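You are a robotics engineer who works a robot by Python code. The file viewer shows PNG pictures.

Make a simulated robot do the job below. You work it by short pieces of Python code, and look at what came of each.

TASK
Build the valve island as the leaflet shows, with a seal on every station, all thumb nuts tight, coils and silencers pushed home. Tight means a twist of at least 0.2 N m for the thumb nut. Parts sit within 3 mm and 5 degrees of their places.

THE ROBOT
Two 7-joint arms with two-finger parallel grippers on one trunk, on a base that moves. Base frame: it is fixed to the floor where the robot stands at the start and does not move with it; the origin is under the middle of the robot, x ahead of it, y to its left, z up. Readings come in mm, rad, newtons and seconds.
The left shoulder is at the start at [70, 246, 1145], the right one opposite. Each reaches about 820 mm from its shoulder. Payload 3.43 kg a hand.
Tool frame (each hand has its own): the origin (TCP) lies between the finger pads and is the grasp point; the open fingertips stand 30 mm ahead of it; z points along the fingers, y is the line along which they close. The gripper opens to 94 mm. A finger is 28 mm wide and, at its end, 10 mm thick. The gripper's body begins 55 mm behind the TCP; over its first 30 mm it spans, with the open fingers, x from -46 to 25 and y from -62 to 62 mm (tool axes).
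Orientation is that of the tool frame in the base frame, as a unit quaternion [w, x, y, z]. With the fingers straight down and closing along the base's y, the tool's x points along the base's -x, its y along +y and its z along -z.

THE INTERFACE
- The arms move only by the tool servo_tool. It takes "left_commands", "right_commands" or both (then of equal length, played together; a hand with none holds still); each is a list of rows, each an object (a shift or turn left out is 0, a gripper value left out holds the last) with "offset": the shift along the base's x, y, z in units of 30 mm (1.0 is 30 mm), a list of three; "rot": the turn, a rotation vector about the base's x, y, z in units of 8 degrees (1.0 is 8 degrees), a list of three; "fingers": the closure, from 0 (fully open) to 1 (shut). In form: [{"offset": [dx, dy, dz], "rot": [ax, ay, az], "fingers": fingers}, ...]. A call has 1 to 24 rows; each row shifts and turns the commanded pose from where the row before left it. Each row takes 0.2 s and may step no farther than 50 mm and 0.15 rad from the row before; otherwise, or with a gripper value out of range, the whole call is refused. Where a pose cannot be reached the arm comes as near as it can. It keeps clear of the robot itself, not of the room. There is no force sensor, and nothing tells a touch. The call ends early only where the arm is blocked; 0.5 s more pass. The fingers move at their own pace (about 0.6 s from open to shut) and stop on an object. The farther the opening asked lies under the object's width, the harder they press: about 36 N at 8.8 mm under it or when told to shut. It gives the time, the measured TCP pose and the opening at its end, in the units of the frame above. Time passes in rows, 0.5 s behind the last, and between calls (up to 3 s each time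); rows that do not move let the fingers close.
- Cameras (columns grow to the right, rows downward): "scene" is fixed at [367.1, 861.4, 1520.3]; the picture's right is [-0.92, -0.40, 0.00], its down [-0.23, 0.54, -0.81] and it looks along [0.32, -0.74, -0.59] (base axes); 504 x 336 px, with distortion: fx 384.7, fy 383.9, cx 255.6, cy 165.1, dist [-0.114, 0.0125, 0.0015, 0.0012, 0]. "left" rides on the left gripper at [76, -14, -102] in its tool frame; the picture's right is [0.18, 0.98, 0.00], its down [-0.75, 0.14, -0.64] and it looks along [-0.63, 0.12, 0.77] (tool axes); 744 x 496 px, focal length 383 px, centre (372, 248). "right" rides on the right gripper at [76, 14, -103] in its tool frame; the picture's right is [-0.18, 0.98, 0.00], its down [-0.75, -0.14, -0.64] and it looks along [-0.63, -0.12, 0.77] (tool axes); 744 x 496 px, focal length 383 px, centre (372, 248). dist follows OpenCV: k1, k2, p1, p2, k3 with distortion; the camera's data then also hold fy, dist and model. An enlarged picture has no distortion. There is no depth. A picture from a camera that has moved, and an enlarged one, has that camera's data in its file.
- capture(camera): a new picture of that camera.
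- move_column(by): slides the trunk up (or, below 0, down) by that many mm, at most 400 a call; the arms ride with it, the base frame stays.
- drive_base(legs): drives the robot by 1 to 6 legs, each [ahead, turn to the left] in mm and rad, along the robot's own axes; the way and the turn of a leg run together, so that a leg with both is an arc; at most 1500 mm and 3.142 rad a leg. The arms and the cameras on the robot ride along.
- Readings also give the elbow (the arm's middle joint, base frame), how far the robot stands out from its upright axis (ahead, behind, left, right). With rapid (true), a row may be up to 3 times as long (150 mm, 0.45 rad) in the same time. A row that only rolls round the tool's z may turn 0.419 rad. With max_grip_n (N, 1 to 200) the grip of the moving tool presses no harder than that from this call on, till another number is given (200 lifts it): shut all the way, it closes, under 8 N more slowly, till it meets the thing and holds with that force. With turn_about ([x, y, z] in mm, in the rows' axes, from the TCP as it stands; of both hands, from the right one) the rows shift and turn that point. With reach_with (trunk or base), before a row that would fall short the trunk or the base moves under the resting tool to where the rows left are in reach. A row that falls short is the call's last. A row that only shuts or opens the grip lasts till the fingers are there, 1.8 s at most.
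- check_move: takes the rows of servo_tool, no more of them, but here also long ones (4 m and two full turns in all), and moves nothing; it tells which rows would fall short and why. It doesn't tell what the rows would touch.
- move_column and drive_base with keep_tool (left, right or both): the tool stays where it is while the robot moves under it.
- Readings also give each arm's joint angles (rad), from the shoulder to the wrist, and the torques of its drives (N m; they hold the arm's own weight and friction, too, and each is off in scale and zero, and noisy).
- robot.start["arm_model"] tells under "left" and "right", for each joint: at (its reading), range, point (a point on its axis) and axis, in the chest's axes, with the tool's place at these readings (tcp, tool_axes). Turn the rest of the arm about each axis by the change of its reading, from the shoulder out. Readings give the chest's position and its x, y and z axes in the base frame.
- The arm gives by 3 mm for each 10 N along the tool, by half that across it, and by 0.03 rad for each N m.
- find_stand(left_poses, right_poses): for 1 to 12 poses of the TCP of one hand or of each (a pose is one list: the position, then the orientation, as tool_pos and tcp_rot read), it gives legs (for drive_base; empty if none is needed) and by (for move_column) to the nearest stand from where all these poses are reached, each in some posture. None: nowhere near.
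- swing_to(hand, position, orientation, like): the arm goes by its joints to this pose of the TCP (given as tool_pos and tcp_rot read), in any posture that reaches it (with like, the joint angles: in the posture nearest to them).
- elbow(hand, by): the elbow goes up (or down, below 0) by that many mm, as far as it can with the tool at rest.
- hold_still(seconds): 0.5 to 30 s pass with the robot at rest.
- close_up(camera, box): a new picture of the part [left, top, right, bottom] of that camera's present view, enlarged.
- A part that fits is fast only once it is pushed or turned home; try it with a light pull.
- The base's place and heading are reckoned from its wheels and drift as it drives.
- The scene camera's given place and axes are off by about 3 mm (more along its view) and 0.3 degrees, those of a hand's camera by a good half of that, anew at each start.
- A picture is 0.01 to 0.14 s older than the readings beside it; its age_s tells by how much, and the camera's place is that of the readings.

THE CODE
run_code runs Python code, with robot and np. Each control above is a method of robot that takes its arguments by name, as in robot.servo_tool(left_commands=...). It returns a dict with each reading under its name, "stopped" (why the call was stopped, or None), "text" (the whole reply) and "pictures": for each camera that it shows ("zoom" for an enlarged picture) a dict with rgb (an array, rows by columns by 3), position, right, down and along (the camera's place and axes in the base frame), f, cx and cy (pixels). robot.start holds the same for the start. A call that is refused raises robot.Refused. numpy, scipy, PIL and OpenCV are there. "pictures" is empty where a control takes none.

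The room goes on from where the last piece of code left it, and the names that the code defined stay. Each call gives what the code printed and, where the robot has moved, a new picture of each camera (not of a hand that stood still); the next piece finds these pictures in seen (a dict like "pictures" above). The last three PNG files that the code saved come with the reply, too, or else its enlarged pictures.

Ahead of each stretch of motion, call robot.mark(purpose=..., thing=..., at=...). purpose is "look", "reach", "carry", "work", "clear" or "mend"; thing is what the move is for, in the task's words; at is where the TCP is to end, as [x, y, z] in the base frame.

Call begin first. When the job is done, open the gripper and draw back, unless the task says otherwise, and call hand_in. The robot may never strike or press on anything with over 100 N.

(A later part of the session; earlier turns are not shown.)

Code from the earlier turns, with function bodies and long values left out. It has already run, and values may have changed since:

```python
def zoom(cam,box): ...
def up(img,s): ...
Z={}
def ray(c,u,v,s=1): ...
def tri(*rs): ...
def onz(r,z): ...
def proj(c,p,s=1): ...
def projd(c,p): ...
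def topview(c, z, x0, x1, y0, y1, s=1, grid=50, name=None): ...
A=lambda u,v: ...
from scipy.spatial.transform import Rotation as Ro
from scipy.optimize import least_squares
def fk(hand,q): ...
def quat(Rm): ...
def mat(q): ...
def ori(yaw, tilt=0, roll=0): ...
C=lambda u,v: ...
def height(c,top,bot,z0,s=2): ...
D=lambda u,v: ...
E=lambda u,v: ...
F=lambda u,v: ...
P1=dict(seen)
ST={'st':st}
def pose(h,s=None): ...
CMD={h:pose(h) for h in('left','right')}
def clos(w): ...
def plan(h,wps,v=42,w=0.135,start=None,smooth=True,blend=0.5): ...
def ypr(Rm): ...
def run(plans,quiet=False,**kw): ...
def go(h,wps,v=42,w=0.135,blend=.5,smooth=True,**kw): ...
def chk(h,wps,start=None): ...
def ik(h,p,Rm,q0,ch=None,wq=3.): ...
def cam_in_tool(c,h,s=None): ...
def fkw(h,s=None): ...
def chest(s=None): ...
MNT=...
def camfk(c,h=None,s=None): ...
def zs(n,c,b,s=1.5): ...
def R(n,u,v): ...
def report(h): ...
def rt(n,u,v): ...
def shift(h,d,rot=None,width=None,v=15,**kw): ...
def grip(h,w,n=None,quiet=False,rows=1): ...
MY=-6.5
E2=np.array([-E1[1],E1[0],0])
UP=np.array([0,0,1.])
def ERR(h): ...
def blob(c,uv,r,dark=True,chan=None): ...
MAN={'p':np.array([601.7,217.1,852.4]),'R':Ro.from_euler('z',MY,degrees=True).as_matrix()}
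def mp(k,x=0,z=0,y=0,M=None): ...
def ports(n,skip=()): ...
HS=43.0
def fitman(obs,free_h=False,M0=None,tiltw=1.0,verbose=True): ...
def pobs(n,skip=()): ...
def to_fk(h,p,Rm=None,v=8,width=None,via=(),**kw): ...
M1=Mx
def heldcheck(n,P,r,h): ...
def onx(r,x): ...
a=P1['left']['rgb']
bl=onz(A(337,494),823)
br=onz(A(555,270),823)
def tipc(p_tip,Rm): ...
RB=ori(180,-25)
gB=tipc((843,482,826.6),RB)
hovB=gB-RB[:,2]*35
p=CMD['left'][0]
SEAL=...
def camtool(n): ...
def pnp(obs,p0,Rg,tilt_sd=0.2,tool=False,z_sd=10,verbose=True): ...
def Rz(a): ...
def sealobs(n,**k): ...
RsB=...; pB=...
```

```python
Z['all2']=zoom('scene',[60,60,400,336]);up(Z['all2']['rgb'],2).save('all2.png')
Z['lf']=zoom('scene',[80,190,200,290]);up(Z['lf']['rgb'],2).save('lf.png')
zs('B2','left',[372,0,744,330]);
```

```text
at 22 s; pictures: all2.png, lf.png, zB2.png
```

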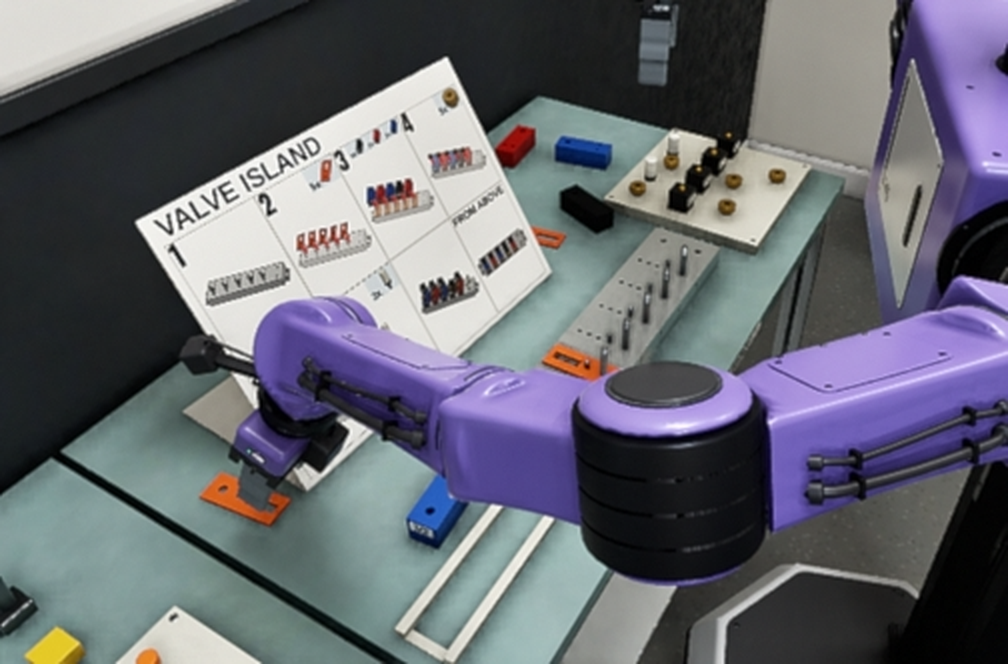

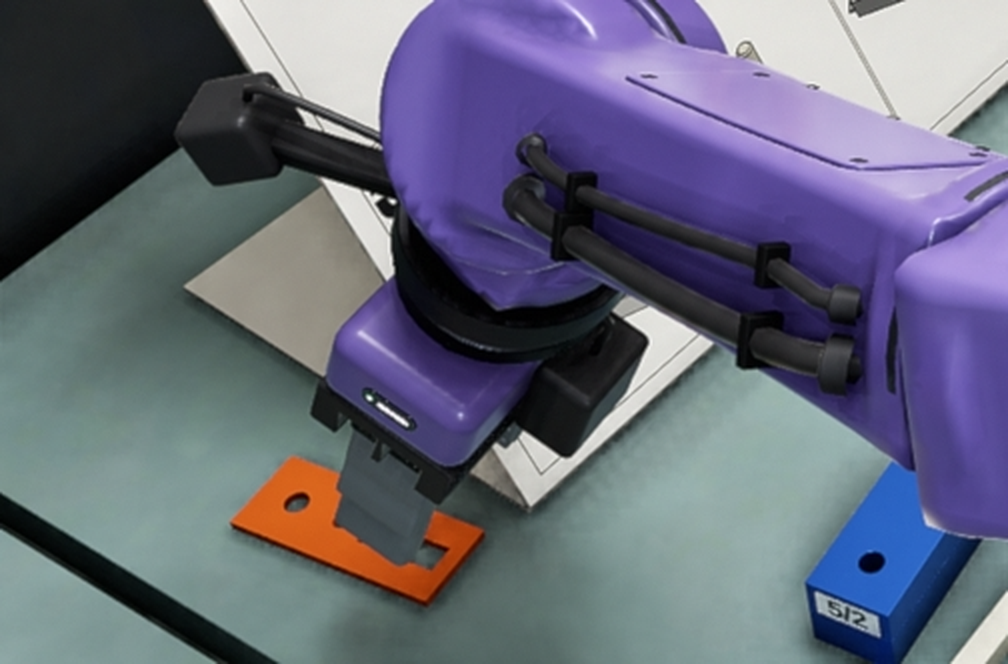

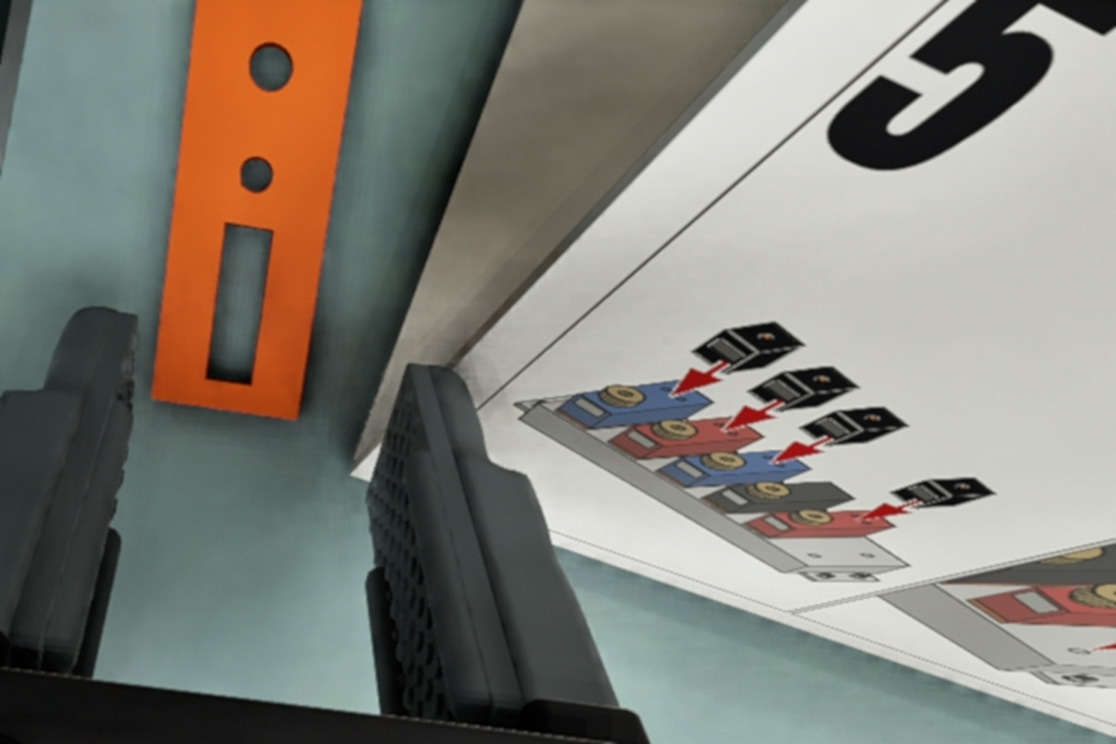

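```python
yawB=Ro.from_matrix(RsB).as_euler('ZYX',degrees=True)[0]
RB=ori(yawB,-25)
tip=pB+RsB@np.array([47.3,-2.6,0])+UP*(-4.7+14*np.sin(np.radians(25)));gB=tipc(tip,RB);print(tip,gB)
pf=fkw('left')[0]
to_fk('left',gB+UP*1.5,RB,v=9,width=39,via=[((pf[0]-2,gB[1]+2.5,pf[2]+1),None,39,6),(gB-RB[:,2]*12+[0,1.5,0],None,39,10)])
zs('B3','left',[220,0,560,260]);
```

```text
[847.85 488.53 824.73] [835.17 488.37 851.92]
left t 23.8 fk [834.48 488.77 853.14] ypr [-178.98  -24.92   -0.07] read [833.0, 488.1, 853.2] w 39.6 err [ 1.1  -1.86  1.77] [ 0.03 -0.11  0.  ] 
   q [1.655, 0.646, 1.07, 1.258, 1.342, 0.894, 0.234] tq [15.47, -1.24, 6.37, -2.04, -0.17, -0.67, -0.06] elb [450.3, 559.4, 1148.7] trunk -725.0 [228.4, 99.5, 1145.3] stop None
at 24 s; pictures: scene, left, zB3.png
```

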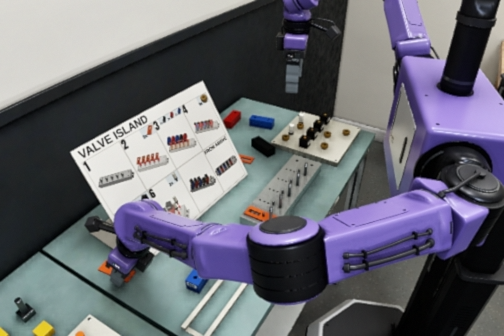

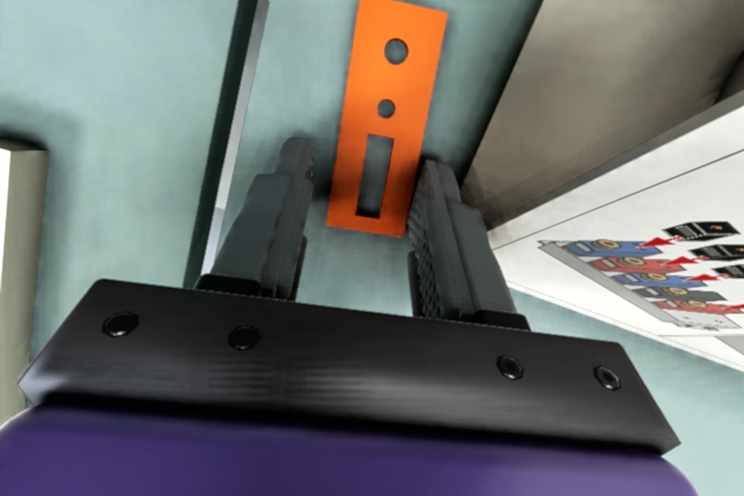

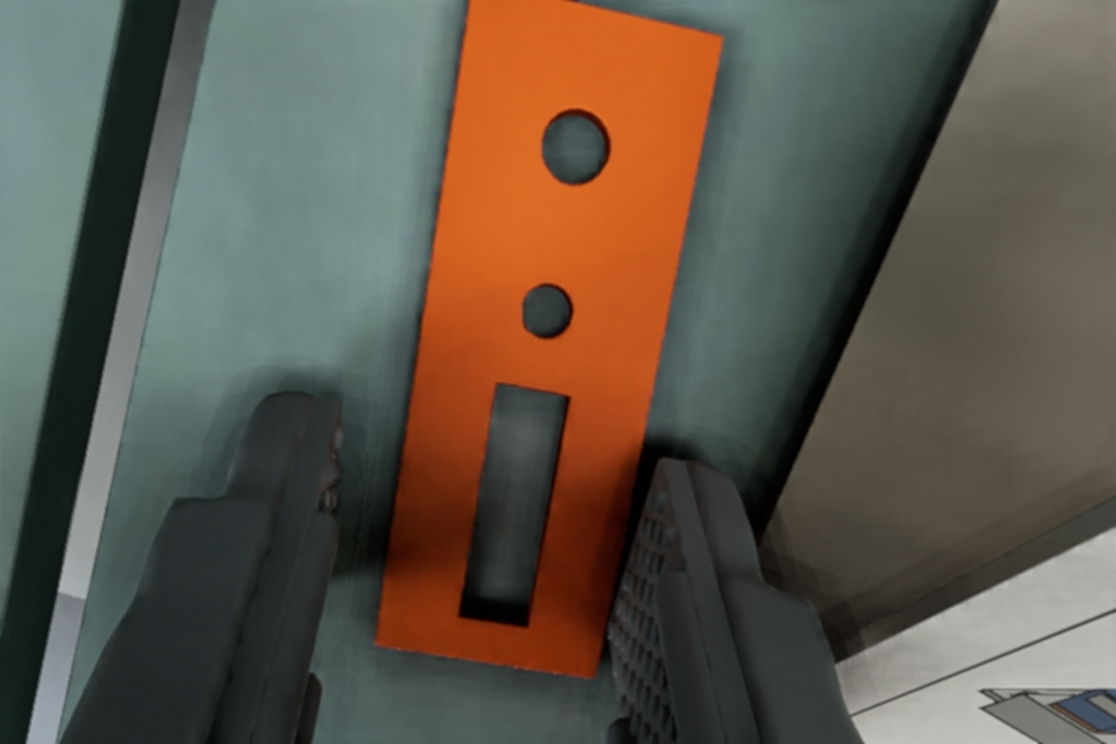

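```python
oB3=sealobs('B3',big=(575.5,147),small=(547.5,311),s_nr=(497,382),s_nl=(570,396),s_fr=(458,617),s_fl=(530,627),c_fr=(374,645),c_fl=(597,679),c_nl=(724,37))
pB2,RsB2=pnp(oB3,pB,RsB)
p,Rm=fkw('left')
for y in(-19.8,19.8):print(RsB2.T@(p+Rm@np.array([-14,y,30])-pB2))
print(ST['st']['text'])
```

```text
pnp p [895.84 486.16 825.36] zyx [-179.22   -0.1    -0.02] d [-0.66  0.36  1.84 -0.02 -0.11  0.08] res [0.2, 0.4, -0.1, 0.3, 0.3, 0.4, 0.4, -0.1, 0.9, -0.9, -1.5, 0.1, 0.9, 0.5, -1.1, 0.3, -0.1, -1.0]
[ 61.46 -23.28  -5.42]
[61.27 16.32 -5.45]
time: 23.8
left_tool_pos: [833.0, 488.1, 853.2]
left_tcp_rot: [-0.002, 0.977, 0.009, 0.215]
left_grip_width: 39.6
left_joint angles: [1.655, 0.646, 1.07, 1.258, 1.342, 0.894, 0.234]
left_joint torques: [15.47, -1.24, 6.37, -2.04, -0.17, -0.67, -0.06]
left_elbow: [450.3, 559.4, 1148.7]
right_tool_pos: [637.4, -14.4, 1141.9]
right_tcp_rot: [0.001, -0.111, 0.994, 0.0]
right_grip_width: 94.1
right_joint angles: [2.894, 0.827, 0.721, 2.122, -0.229, -1.772, 1.426]
right_joint torques: [10.53, -4.89, 6.18, -6.42, 0.07, 0.07, -0.04]
right_elbow: [466.5, -303.5, 1343.0]
left joints allow a turn about the tool's z of: [3.142, -2.793]
trunk travel left (down, up): [-725.0, 115.0]
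robot x, y, heading: [230.9, 97.9, 0.219]
stands out: [723.0, 272.0, 477.0, 524.0]
chest position: [228.4, 99.5, 1145.3]
chest axes: [[0.9757, 0.2192, 0.0002], [-0.2192, 0.9757, 0.0001], [-0.0002, -0.0002, 1.0]]
at 24 s; pictures: none, as the robot has not moved
```

```python
grip('left',0,30)
zs('B4','left',[260,0,520,260]);
robot.mark(purpose='carry',thing='seal to station 2',at=[655,160,885])
p=CMD['left'][0]
go('left',[(p+[-1,1,10],None,None,6),(p+[-22,10,40],None,None,16)])
zs('B5','left',[260,0,520,260]);
```

```text
left t 24.6 fk [834.78 489.39 851.98] ypr [-179.05  -24.77   -0.04] read [833.4, 489.2, 853.8] w 31.0 err [ 1.4  -1.24  0.62] [-0.01  0.03 -0.09] 
   q [1.651, 0.644, 1.072, 1.251, 1.347, 0.895, 0.225] tq [15.63, -1.07, 6.4, -2.24, -0.32, -0.35, -0.02] elb [450.5, 560.7, 1152.4] trunk -725.0 [228.1, 99.5, 1145.4] stop None
left t 26.2 fk [811.84 499.4  891.19] ypr [-178.9   -24.84    0.04] read [812.3, 498.0, 892.1] w 31.0 err [ 0.46 -1.23 -0.18] [-0.07 -0.04  0.03] 
   q [1.765, 0.756, 1.049, 1.41, 1.318, 0.958, 0.236] tq [16.15, -1.43, 7.57, -2.3, -0.1, -0.21, -0.11] elb [427.3, 583.6, 1174.9] trunk -725.0 [228.6, 99.7, 1145.4] stop None
at 26 s; pictures: scene, left, zB4.png, zB5.png
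```

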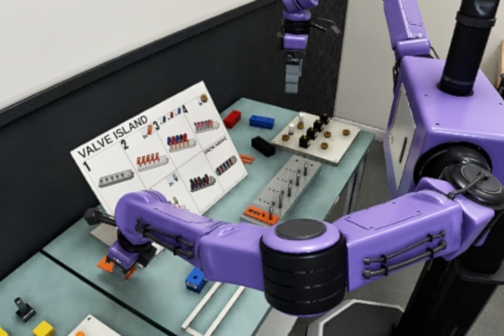

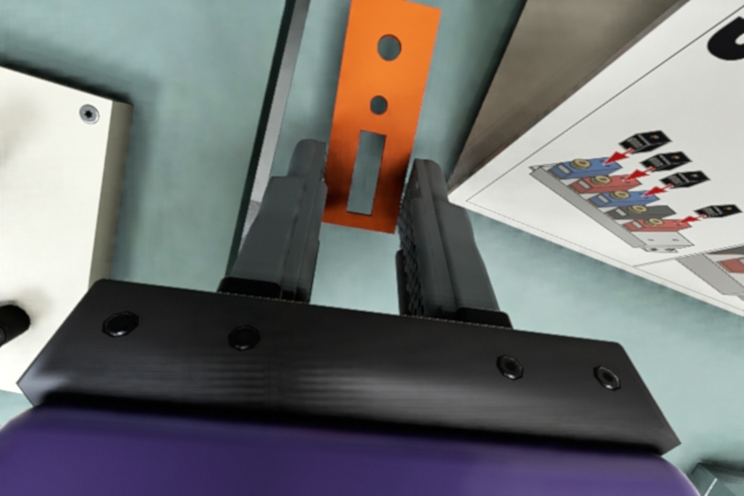

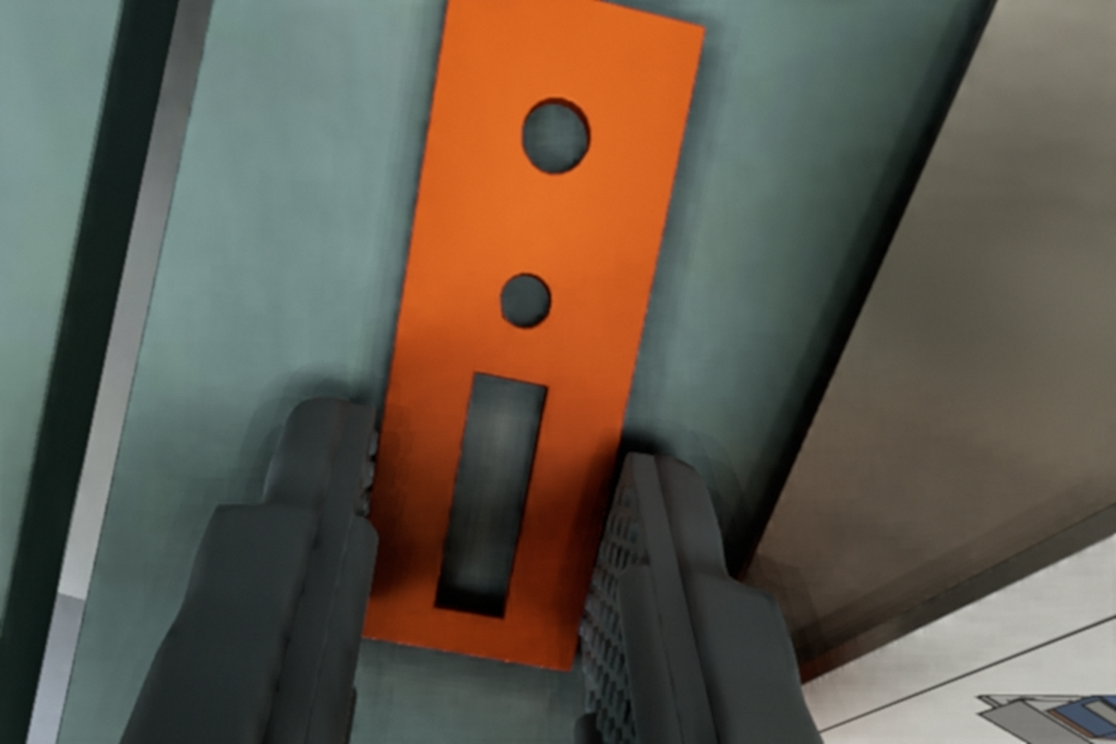

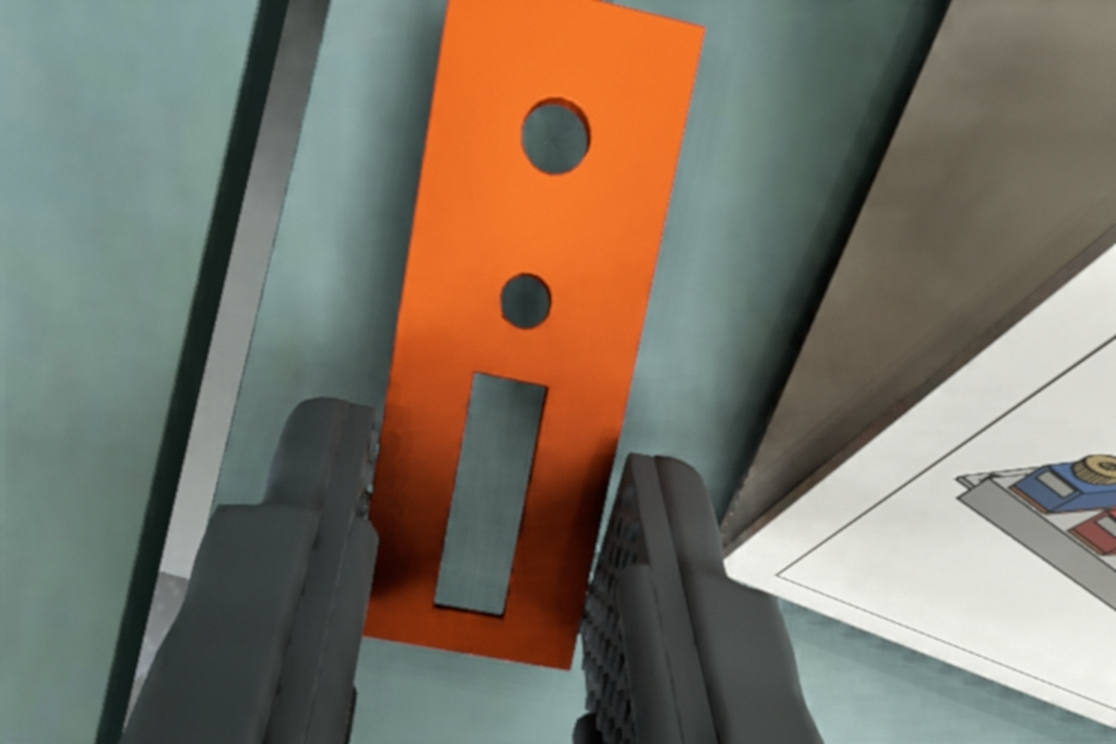

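```python
A2=lambda u,v: ray(Z['all2'],u,v,2)
bl=onz(A2(304,491),823);br=onz(A2(551,272),823);print(bl,br,np.degrees(np.arctan2(*(bl-br)[:2])),onz(R('B5',724,575),823))
OBST={}
def box(name,p,Rm,lo,hi): OBST[name]=(np.array(p,float),Rm,np.array(lo,float),np.array(hi,float))
def set_leaflet(BL,yaw):
    Rl=Rz(yaw);b=np.array([BL[0],BL[1],820.])
    box('leaf',b,Rl@Ro.from_euler('y',30,degrees=True).as_matrix(),(-1,-421,0),(4,1,308));box('foot',b,Rl,(0,-421,0),(196,1,3))
set_leaflet((820,456),-10.2)
box('table',(0,0,0),Rz(MY),(473,-320,790),(1020,1400,818))
box('wall',(0,0,0),Rz(MY),(1030,-2000,0),(1100,2000,2500))
box('man',MAN['p'],MAN['R'],(-21,-288,-32),(72,29,0))
for k in range(1,6): box(f'stud{k}',mp(k),MAN['R'],(-4,-4,0),(4,4,43));box(f'pin{k}',mp(k,20),MAN['R'],(-3,-3,0),(3,3,14))
box('tray',(609,-238,0),Rz(MY),(-116,-121,820),(116,121,840));box('trayparts',(609,-238,0),Rz(MY),(-100,-105,820),(105,105,876))
box('blue1',(684,419,820),Rz(-90),(-43,-16,0),(43,16,29))
box('rack',(618,412,820),Rz(MY),(-31,-137,0),(31,137,13))
box('black',(753,-97,820),Rz(151),(-43,-16,0),(43,16,29))
box('blue2',(820,-244,820),Rz(180),(-43,-16,0),(43,16,29))
box('red1',(925,-222,820),Rz(90),(-43,-16,0),(43,16,29))
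box('red2',(935,-44,820),Rz(10),(-43,-16,0),(43,16,29))
def boxpts(lo,hi,d=6):
    ax=[np.linspace(a,b,max(2,int(np.ceil((b-a)/d))+1)) for a,b in zip(lo,hi)];G=np.stack(np.meshgrid(*ax,indexing='ij'),-1).reshape(-1,3)
    return G[(np.isclose(G,lo)|np.isclose(G,hi)).any(1)]
def cylpts(r,z0,z1):
    a=np.linspace(0,2*np.pi,32,endpoint=False);return np.array([[r*np.cos(t),r*np.sin(t),z] for t in a for z in np.linspace(z0,z1,6)])
def handpts(h,w):
    sg=-1 if h=='left' else 1;P={}
    f=np.vstack([boxpts((-14,w/2,12),(14,w/2+11,29),4),boxpts((-14,w/2,-55),(14,w/2+16.5,12),5),boxpts((-15,w/2,-75),(15,w/2+16.5,-50),6)])
    P['fing']=np.vstack([f,f*[1,-1,1]]);P['bar']=boxpts((-25,-49,-77),(25,49,-55));P['body']=np.vstack([boxpts((-27,-47,-118),(27,47,-77),8),boxpts((-47,-28,-120),(-25,28,-72),8)])
    P['flange']=cylpts(44,-150,-118);P['cam']=np.vstack([boxpts((66,sg*14-20,-132),(106,sg*14+20,-90),8),boxpts((40,sg*10-10,-150),(80,sg*10+10,-115),8)]);P['wrist']=cylpts(50,-225,-150)
    return P
def clearance(h,poses,widths,held=None,ignore=(),arm=True,show=12):
    best={};q=ST['st'][h+'_joint angles']
    for i,((p,Rm),w) in enumerate(zip(poses,widths)):
        P={k:p+v@Rm.T for k,v in handpts(h,w).items()};rad={}
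        if held is not None:P['held']=p+held@Rm.T
        if arm:
            q,e,J=ik(h,p,Rm,q)
            if e>1: print('ik miss',i,round(e,1),np.round(q,2))
            P['fore']=np.linspace(J[3],J[5],16);rad['fore']=50;P['elbow']=J[3:4];rad['elbow']=75
        for n,(o,Rb,lo,hi) in OBST.items():
            if n in ignore: continue
            for k,v in P.items():
                L=(v-o)@Rb;D=np.maximum(lo-L,L-hi);d=(np.linalg.norm(np.maximum(D,0),axis=1)+np.minimum(D.max(1),0)).min()-rad.get(k,0)
                if d<best.get((n,k),(1e9,))[0]:best[(n,k)]=(d,i)
    print('clear:',[(n,k,round(float(d),1),i) for (n,k),(d,i) in sorted(best.items(),key=lambda x:x[1][0]) if d<show],'of',len(poses),'q_end',np.round(q,2))
def test(h,wps,held=None,ignore=(),show=12,arm=True,wheld=None,**kw):
    rows,path=plan(h,wps,**kw);e=ERR(h);ws=[wheld or 94*(1-r['fingers']) for r in rows]
    clearance(h,[(p+e,Rm) for p,Rm in path],ws,held,ignore,arm,show)
def inhand(obs,p0,Rg,h,**kw):
    p,Rm=fkw(h);return pnp(obs,Rm.T@(p0-p),Rm.T@Rg,tool=True,**kw)
pf,Rf=fkw('left',Z['B4']['st'])
oB5=sealobs('B5',big=(556,136.5),small=(526,301),s_nr=(474,372),s_nl=(548.5,386),s_fr=(433.5,606),s_fl=(505,616),c_fl=(571,669),c_nl=(705,26))
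hB,RhB=pnp(oB5,Rf.T@(pB2-pf),Rf.T@RsB2,tool=True,tilt_sd=0.5)
heldB=hB+boxpts((-16,-16,-3),(68,16,0))@RhB.T
MAN1=dict(M1)
Rt=MAN['R']@RhB.T;tgt=mp(2,0,HS+3+5)-Rt@hB;print(tgt,ypr(Rt))
e=ERR('left')
wps=[((765,490,935),ori(165,-25)),((660,330,965),ori(80,-25)),(tgt-e+[0,10,22],ori(0,-25)),(tgt-e,Rt,None,10)]
test('left',wps,heldB,wheld=31,show=25)
chk('left',wps);
```

```text
[824.07 456.24 823.  ] [746.06  40.79 823.  ] 10.634305802097701 [819.49 452.52 823.  ]
pnp p [44.55  1.   51.58] zyx [-178.88   24.46 -179.6 ] d [-1.06 -3.28 -1.53 -0.08  0.41 -0.83] res [-0.6, -0.1, -0.3, -0.2, 0.9, -0.6, -0.5, -0.1, 1.1, -1.1, -0.8, 0.9, 0.1, 0.9, 0.1, 0.4]
[657.34 158.49 931.89] [ -5.46 -24.47   0.07]
clear: [('stud2', 'held', 5.0, 26), ('leaf', 'held', 12.4, 1)] of 27 q_end [ 1.82  0.01  1.13  1.29  1.68  1.86 -2.94]
every row is in reach
at 26 s; pictures: scene
```

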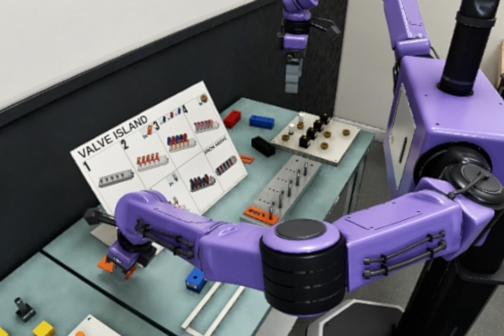

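```python
go('left',wps)
zs('B6','left',[260,0,520,260]);zs('B7','left',[0,0,330,260]);
```

```text
left t 32.4 fk [657.94 158.08 930.36] ypr [ -5.47 -24.31   0.02] read [656.2, 156.8, 930.9] w 31.0 err [ 1.06 -1.64 -1.71] [-0.06 -0.15  0.  ] 
   q [1.815, 0.007, 1.136, 1.293, 1.67, 1.855, -2.937] tq [15.43, 1.74, 6.68, -2.84, 0.17, 0.43, -0.06] elb [525.0, 392.4, 1203.5] trunk -725.0 [229.9, 99.6, 1145.2] stop None
at 32 s; pictures: scene, left, zB6.png, zB7.png
```

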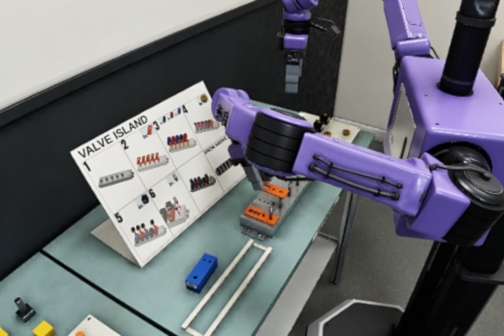

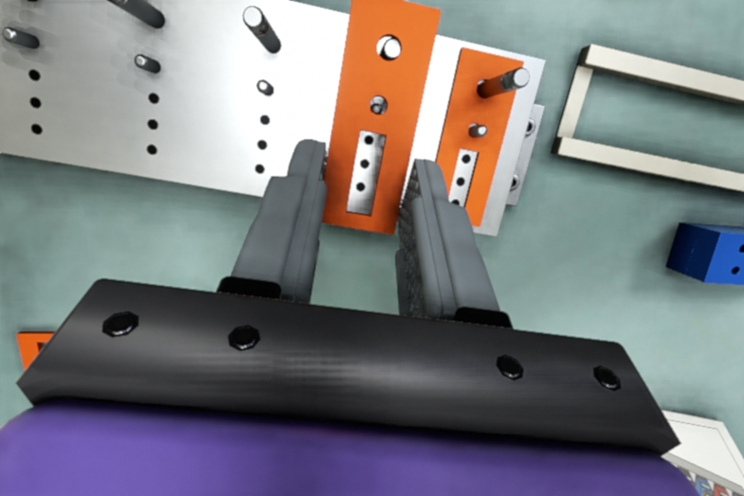

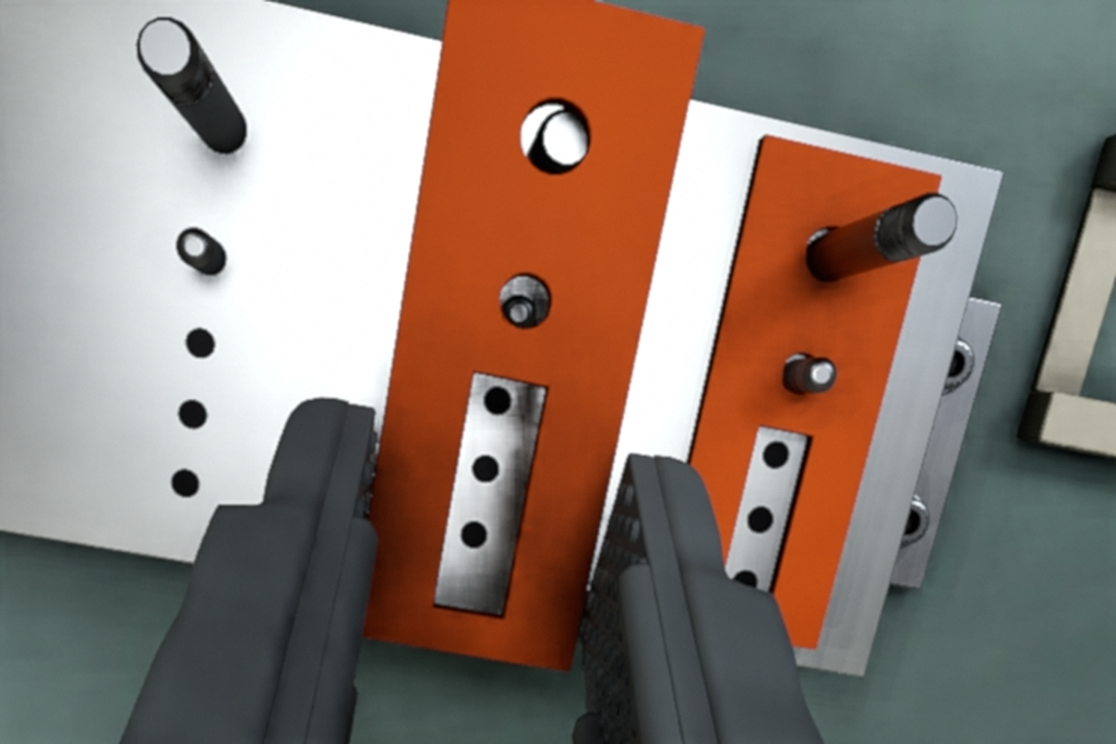

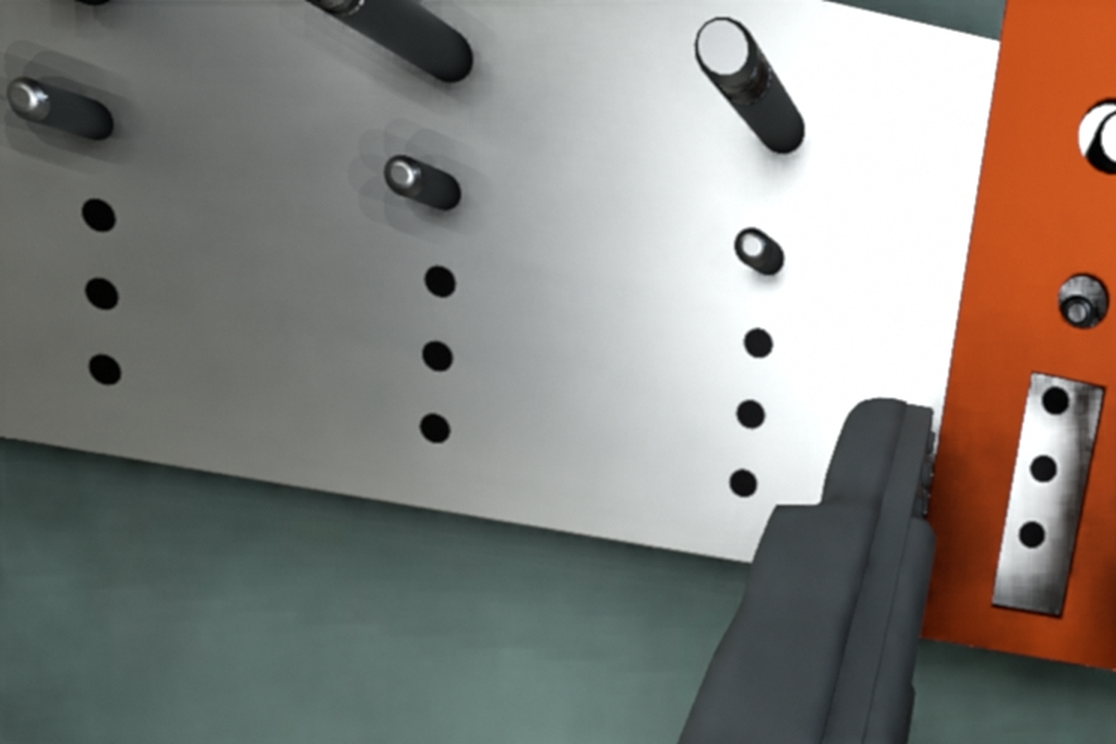

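```python
def sobs(n,**k): return [(n,(int(a[1]),0,HS),np.array(uv)/Z[n]['s']) for a,uv in k.items()]
M2=fitman(pobs('B6')+pobs('B7')+sobs('B6',s3=(163.5,45.5),s1=(934,221),s2=(566.5,139)))
def offs(h,hp,hR,k,M,z=HS):
    p,Rm=fkw(h);a=M['R'].T@(p+Rm@hp-mp(k,0,z,M=M));b=Ro.from_matrix(M['R'].T@Rm@hR).as_euler('ZYX',degrees=True);print('offset',a,'zyx',b);return a,b
offs('left',hB,RhB,2,M2)
def place_pose(hp,hR,k,z,M,x=0,y=0):
    Rt=M['R']@hR.T;return mp(k,x,z,y,M=M)-Rt@hp,Rt
```

```text
fit [-0.48  1.61  0.86  0.04 -0.1   0.11  0.  ] rms 0.36 n 23
offset [ 1.36 -1.87  5.48] zyx [-0.11 -0.06 -0.09]
at 32 s; pictures: none, as the robot has not moved
```

```python
tgt,Rt=place_pose(hB,RhB,2,HS+3+0.6,M2)
to_fk('left',tgt,Rt,v=4)
offs('left',hB,RhB,2,M2)
zs('B8','left',[260,0,520,260]);
```

```text
left t 33.2 fk [656.68 160.49 928.27] ypr [ -5.53 -24.37  -0.07] read [657.2, 158.6, 929.7] w 31.0 err [ 0.89 -1.31 -1.86] [-0.24 -0.13 -0.13] 
   q [1.813, 0.016, 1.134, 1.304, 1.67, 1.848, -2.934] tq [14.89, 1.62, 6.54, -2.69, 0.25, 0.46, -0.07] elb [526.3, 399.4, 1203.2] trunk -725.0 [230.0, 99.7, 1145.2] stop None
offset [-0.2   0.37  3.45] zyx [-0.13 -0.   -0.17]
at 33 s; pictures: scene, zB8.png
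```

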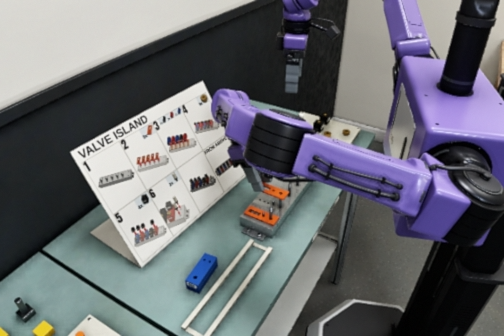

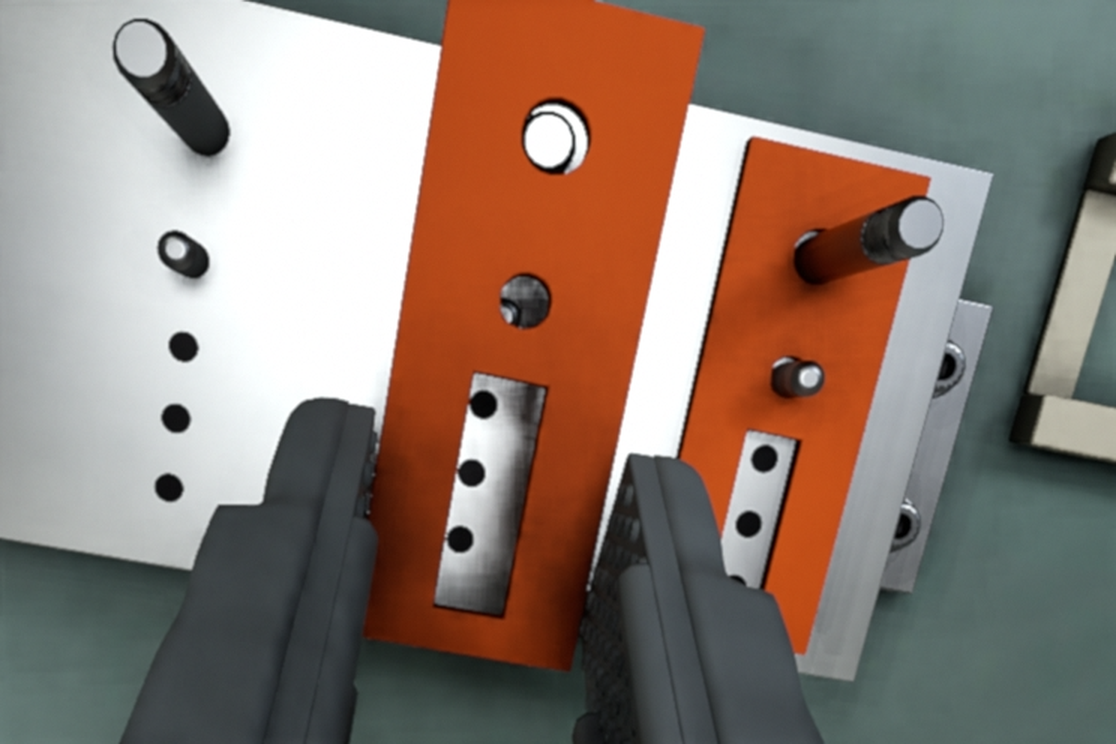

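```python
M2=fitman(pobs('B8')+sobs('B8',s3=(140.5,48),s1=(920.5,224),s2=(549.5,140)),M0=M2)
offs('left',hB,RhB,2,M2)
tgt,Rt=place_pose(hB,RhB,2,19,M2);t1,_=place_pose(hB,RhB,2,HS-2,M2)
to_fk('left',tgt,None,v=8,via=[(t1,None,None,3)])
offs('left',hB,RhB,2,M2,0)
zs('B9','left',[260,0,520,260]);
```

```text
fit [-0.52 -0.2  -0.67 -0.14  0.03 -0.02  0.  ] rms 0.34 n 11
offset [0.31 0.5  3.99] zyx [-0.11 -0.01 -0.03]
left t 34.8 fk [656.33 159.81 901.89] ypr [ -5.48 -24.43   0.02] read [656.4, 159.9, 903.1] w 31.0 err [ 0.85 -1.58 -0.24] [-0.15 -0.08 -0.11] 
   q [1.761, 0.003, 1.117, 1.286, 1.655, 1.806, -2.918] tq [14.78, 0.62, 6.66, -2.66, 0.2, 0.42, -0.05] elb [531.6, 396.2, 1185.5] trunk -725.0 [230.0, 99.6, 1145.2] stop None
offset [-0.04 -0.15 20.67] zyx [-0.09  0.05  0.05]
at 35 s; pictures: scene, left, zB9.png
```

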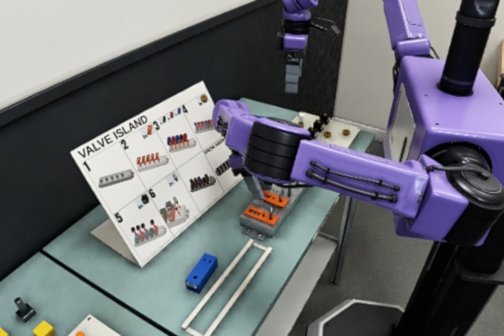

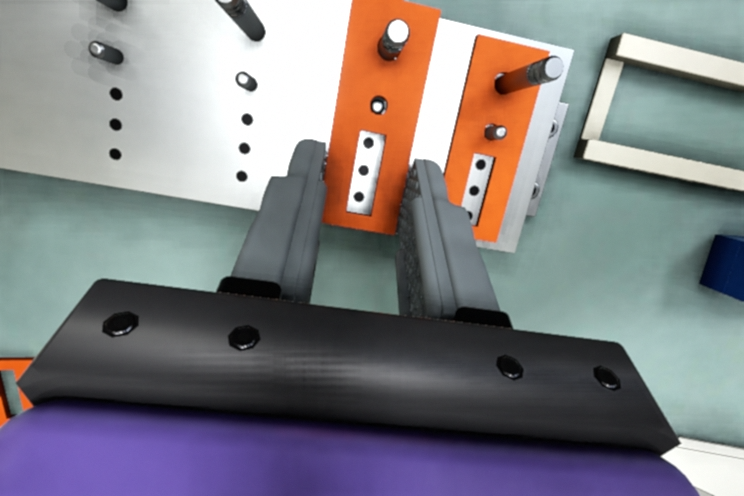

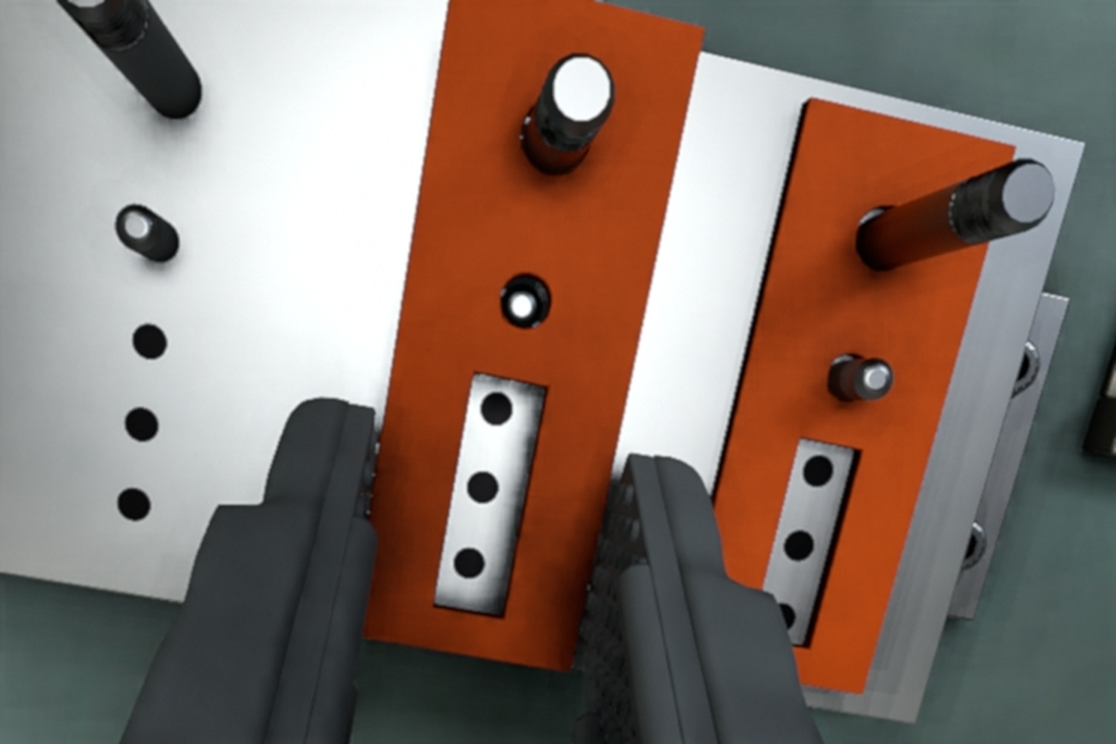

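```python
tgt,Rt=place_pose(hB,RhB,2,3+1.3,M2)
to_fk('left',tgt,None,v=7)
offs('left',hB,RhB,2,M2,0)
robot.mark(purpose='clear',thing='seal on station 2',at=[580,400,1020])
grip('left',42)
zs('B10','left',[260,0,520,260]);
zs('rf1','right',[190,140,310,240]);zs('rf2','right',[460,100,580,200]);
```

```text
left t 35.9 fk [656.28 159.83 884.89] ypr [ -5.52 -24.43  -0.18] read [655.6, 160.0, 885.4] w 31.0 err [ 0.74 -1.8  -0.92] [-0.33 -0.06 -0.07] 
   q [1.726, -0.003, 1.107, 1.272, 1.646, 1.778, -2.911] tq [14.67, 0.03, 6.23, -2.84, 0.19, 0.45, -0.14] elb [534.2, 388.0, 1178.3] trunk -725.0 [230.0, 99.6, 1145.2] stop None
offset [-0.11 -0.24  3.67] zyx [-0.05  0.05 -0.13]
left t 36.5 fk [656.57 160.13 884.58] ypr [ -5.47 -24.49  -0.04] read [655.9, 159.8, 885.1] w 42.2 err [ 1.02 -1.5  -1.23] [-0.2  -0.02 -0.07] 
   q [1.726, -0.005, 1.105, 1.269, 1.646, 1.78, -2.913] tq [15.07, 0.63, 6.56, -2.18, 0.25, 0.43, -0.04] elb [531.5, 391.6, 1173.8] trunk -725.0 [230.0, 99.6, 1145.2] stop None
at 37 s; pictures: scene, left, zB10.png, zrf1.png, zrf2.png
```

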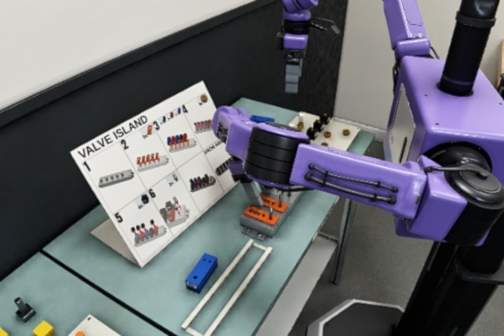

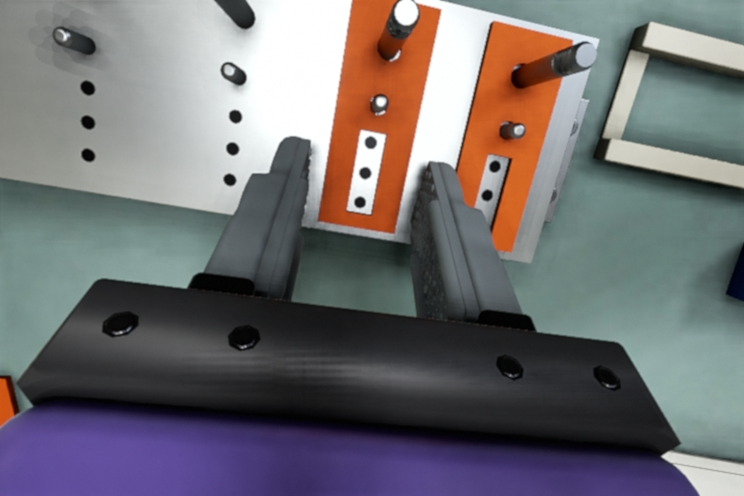

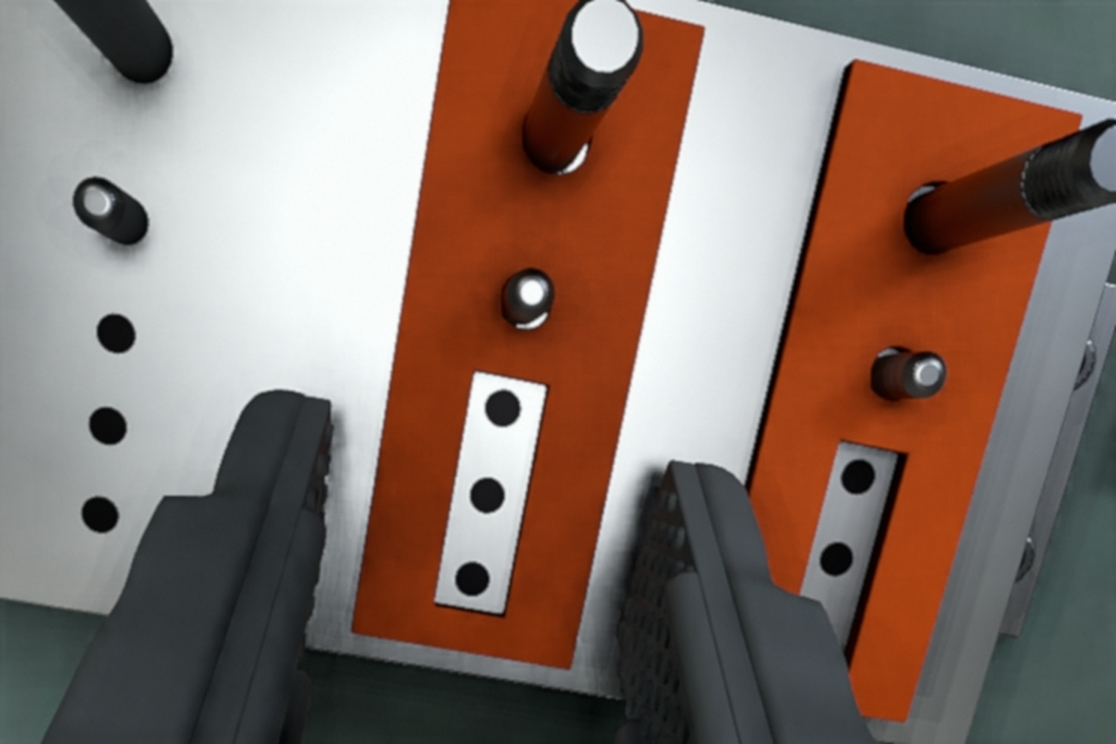

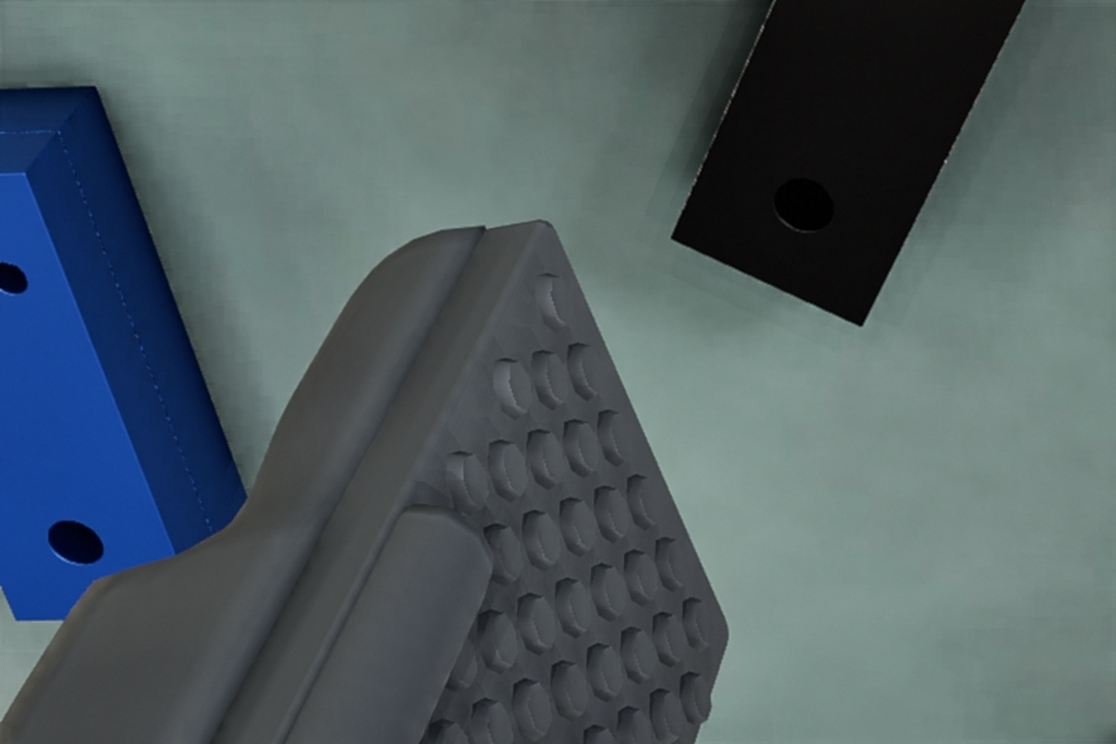

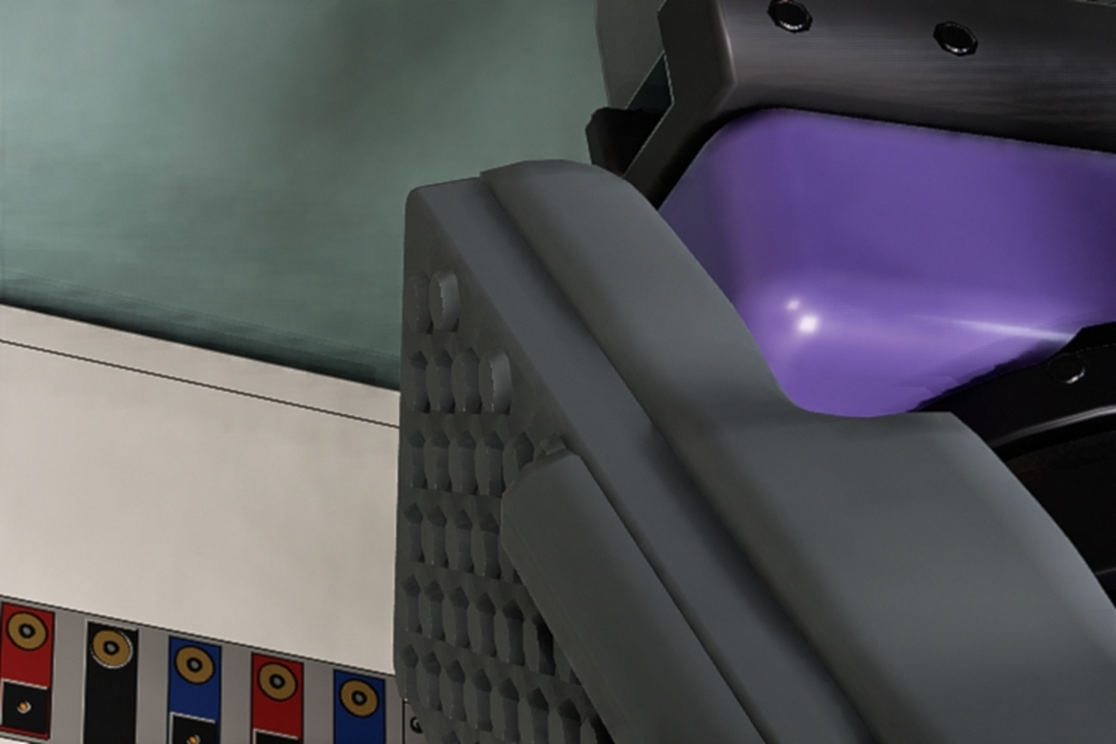

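```python
a,b=onz(rt('rf1',548,220),30),onz(rt('rf2',410,188),30);print(a,b,b-a,(a+b)/2)
MNT['right']=(MNT['right'][0]-np.array([(a+b)[0]/2-13.8,(a+b)[1]/2,0]),MNT['right'][1]);print(MNT['right'][0])
pC,RsC=pnp(sealobs('r2',big=(543,537),small=(542,474),s_fr=(559,331),s_fl=(520,330),s_nr=(560,441),s_nl=(523,441),c_nl=(488,585),c_nr=(601,586),c_fl=(476,308),c_fr=(602,308)),(829,-27,823),Rz(180),z_sd=1)
yawC=Ro.from_matrix(RsC).as_euler('ZYX',degrees=True)[0]
RC=ori(yawC,-12);tip=pC+RsC@np.array([44,0,0])+UP*(-4.2+14*np.sin(np.radians(12)));gC=tipc(tip,RC);hovC=gC-RC[:,2]*35;print(gC,hovC)
e=ERR('right');print(e)
wr=[((680,-50,1040),ori(100,-5),60),(hovC-e+[-25,-6,35],ori(175,-12),43),(hovC-e,RC,43,20)]
test('right',wr+[(gC-e,RC)],show=25)
p=CMD['left'][0]
wl=[(p+[0,0,60],None,None,30),((600,370,1010),ori(45,0),46)]
test('left',wl,show=25)
chk('right',wr);
```

```text
[ 14.51 -45.77  30.  ] [14.67 48.87 30.  ] [ 0.15 94.64  0.  ] [14.59  1.55 30.  ]
[  75.21   12.45 -102.5 ]
pnp p [827.81 -28.02 821.78] zyx [-178.28   -0.13    0.01] d [ 1.19  1.02 -1.22  0.01 -0.13  1.72] res [0.4, 0.6, 0.2, 0.3, 0.0, -1.1, -0.3, -0.4, 0.4, 0.6, -0.3, 0.3, -0.3, 0.4, -0.0, 0.3, -0.5, -0.8, 0.4, 0.2]
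[777.6  -29.53 849.93] [770.33 -29.75 884.17]
[ 2.16 -0.76 -0.93]
clear: [('table', 'fing', 0.7, 25), ('leaf', 'bar', 14.0, 25), ('black', 'fing', 15.0, 25), ('leaf', 'body', 22.6, 25)] of 26 q_end [ 1.73  0.96  1.07  1.9  -1.45 -1.31 -1.57]
clear: [('man', 'fing', 13.1, 0), ('pin1', 'fing', 23.0, 0), ('pin2', 'fing', 24.2, 0)] of 11 q_end [ 2.2   0.9   1.06  2.11  1.4   1.66 -2.  ]
every row is in reach
at 37 s; pictures: scene
```

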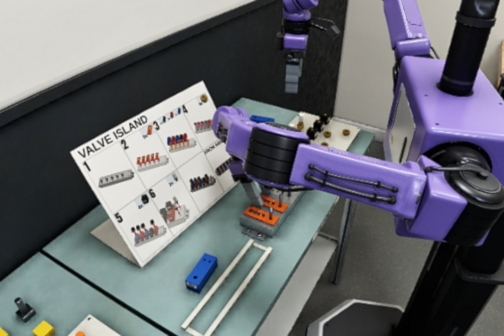

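```python
robot.mark(purpose='reach',thing='seal right of the leaflet',at=[float(x) for x in gC])
run({'left':plan('left',wl),'right':plan('right',wr)})
zs('C1','right',[200,0,540,260]);
```

```text
left t 42.5 fk [ 601.39  368.32 1004.51] ypr [44.61 -0.24 -0.06] read [600.7, 368.5, 1009.5] w 45.3 err [ 1.39 -1.68 -5.49] [-0.21  0.13 -0.39] 
   q [2.218, 0.895, 1.026, 2.11, 1.417, 1.632, -2.002] tq [10.77, -2.93, 6.88, -2.98, 0.01, 0.1, -0.1] elb [361.0, 598.2, 1260.6] trunk -725.0 [229.7, 100.8, 1148.6] stop None
right t 42.5 fk [769.08 -30.07 878.51] ypr [-178.51  -11.89    0.19] read [768.8, -30.5, 884.2] w 43.0 err [ 0.92 -1.08 -6.58] [-0.19  0.1  -0.27] 
   q [1.682, 1.025, 1.213, 1.965, -1.401, -1.454, -1.531] tq [14.73, -1.2, 8.81, -0.59, -0.28, 0.2, -0.06] elb [572.5, -315.7, 1158.1] trunk -725.0 [229.7, 100.8, 1148.6] stop None
at 42 s; pictures: scene, right, left, zC1.png
```

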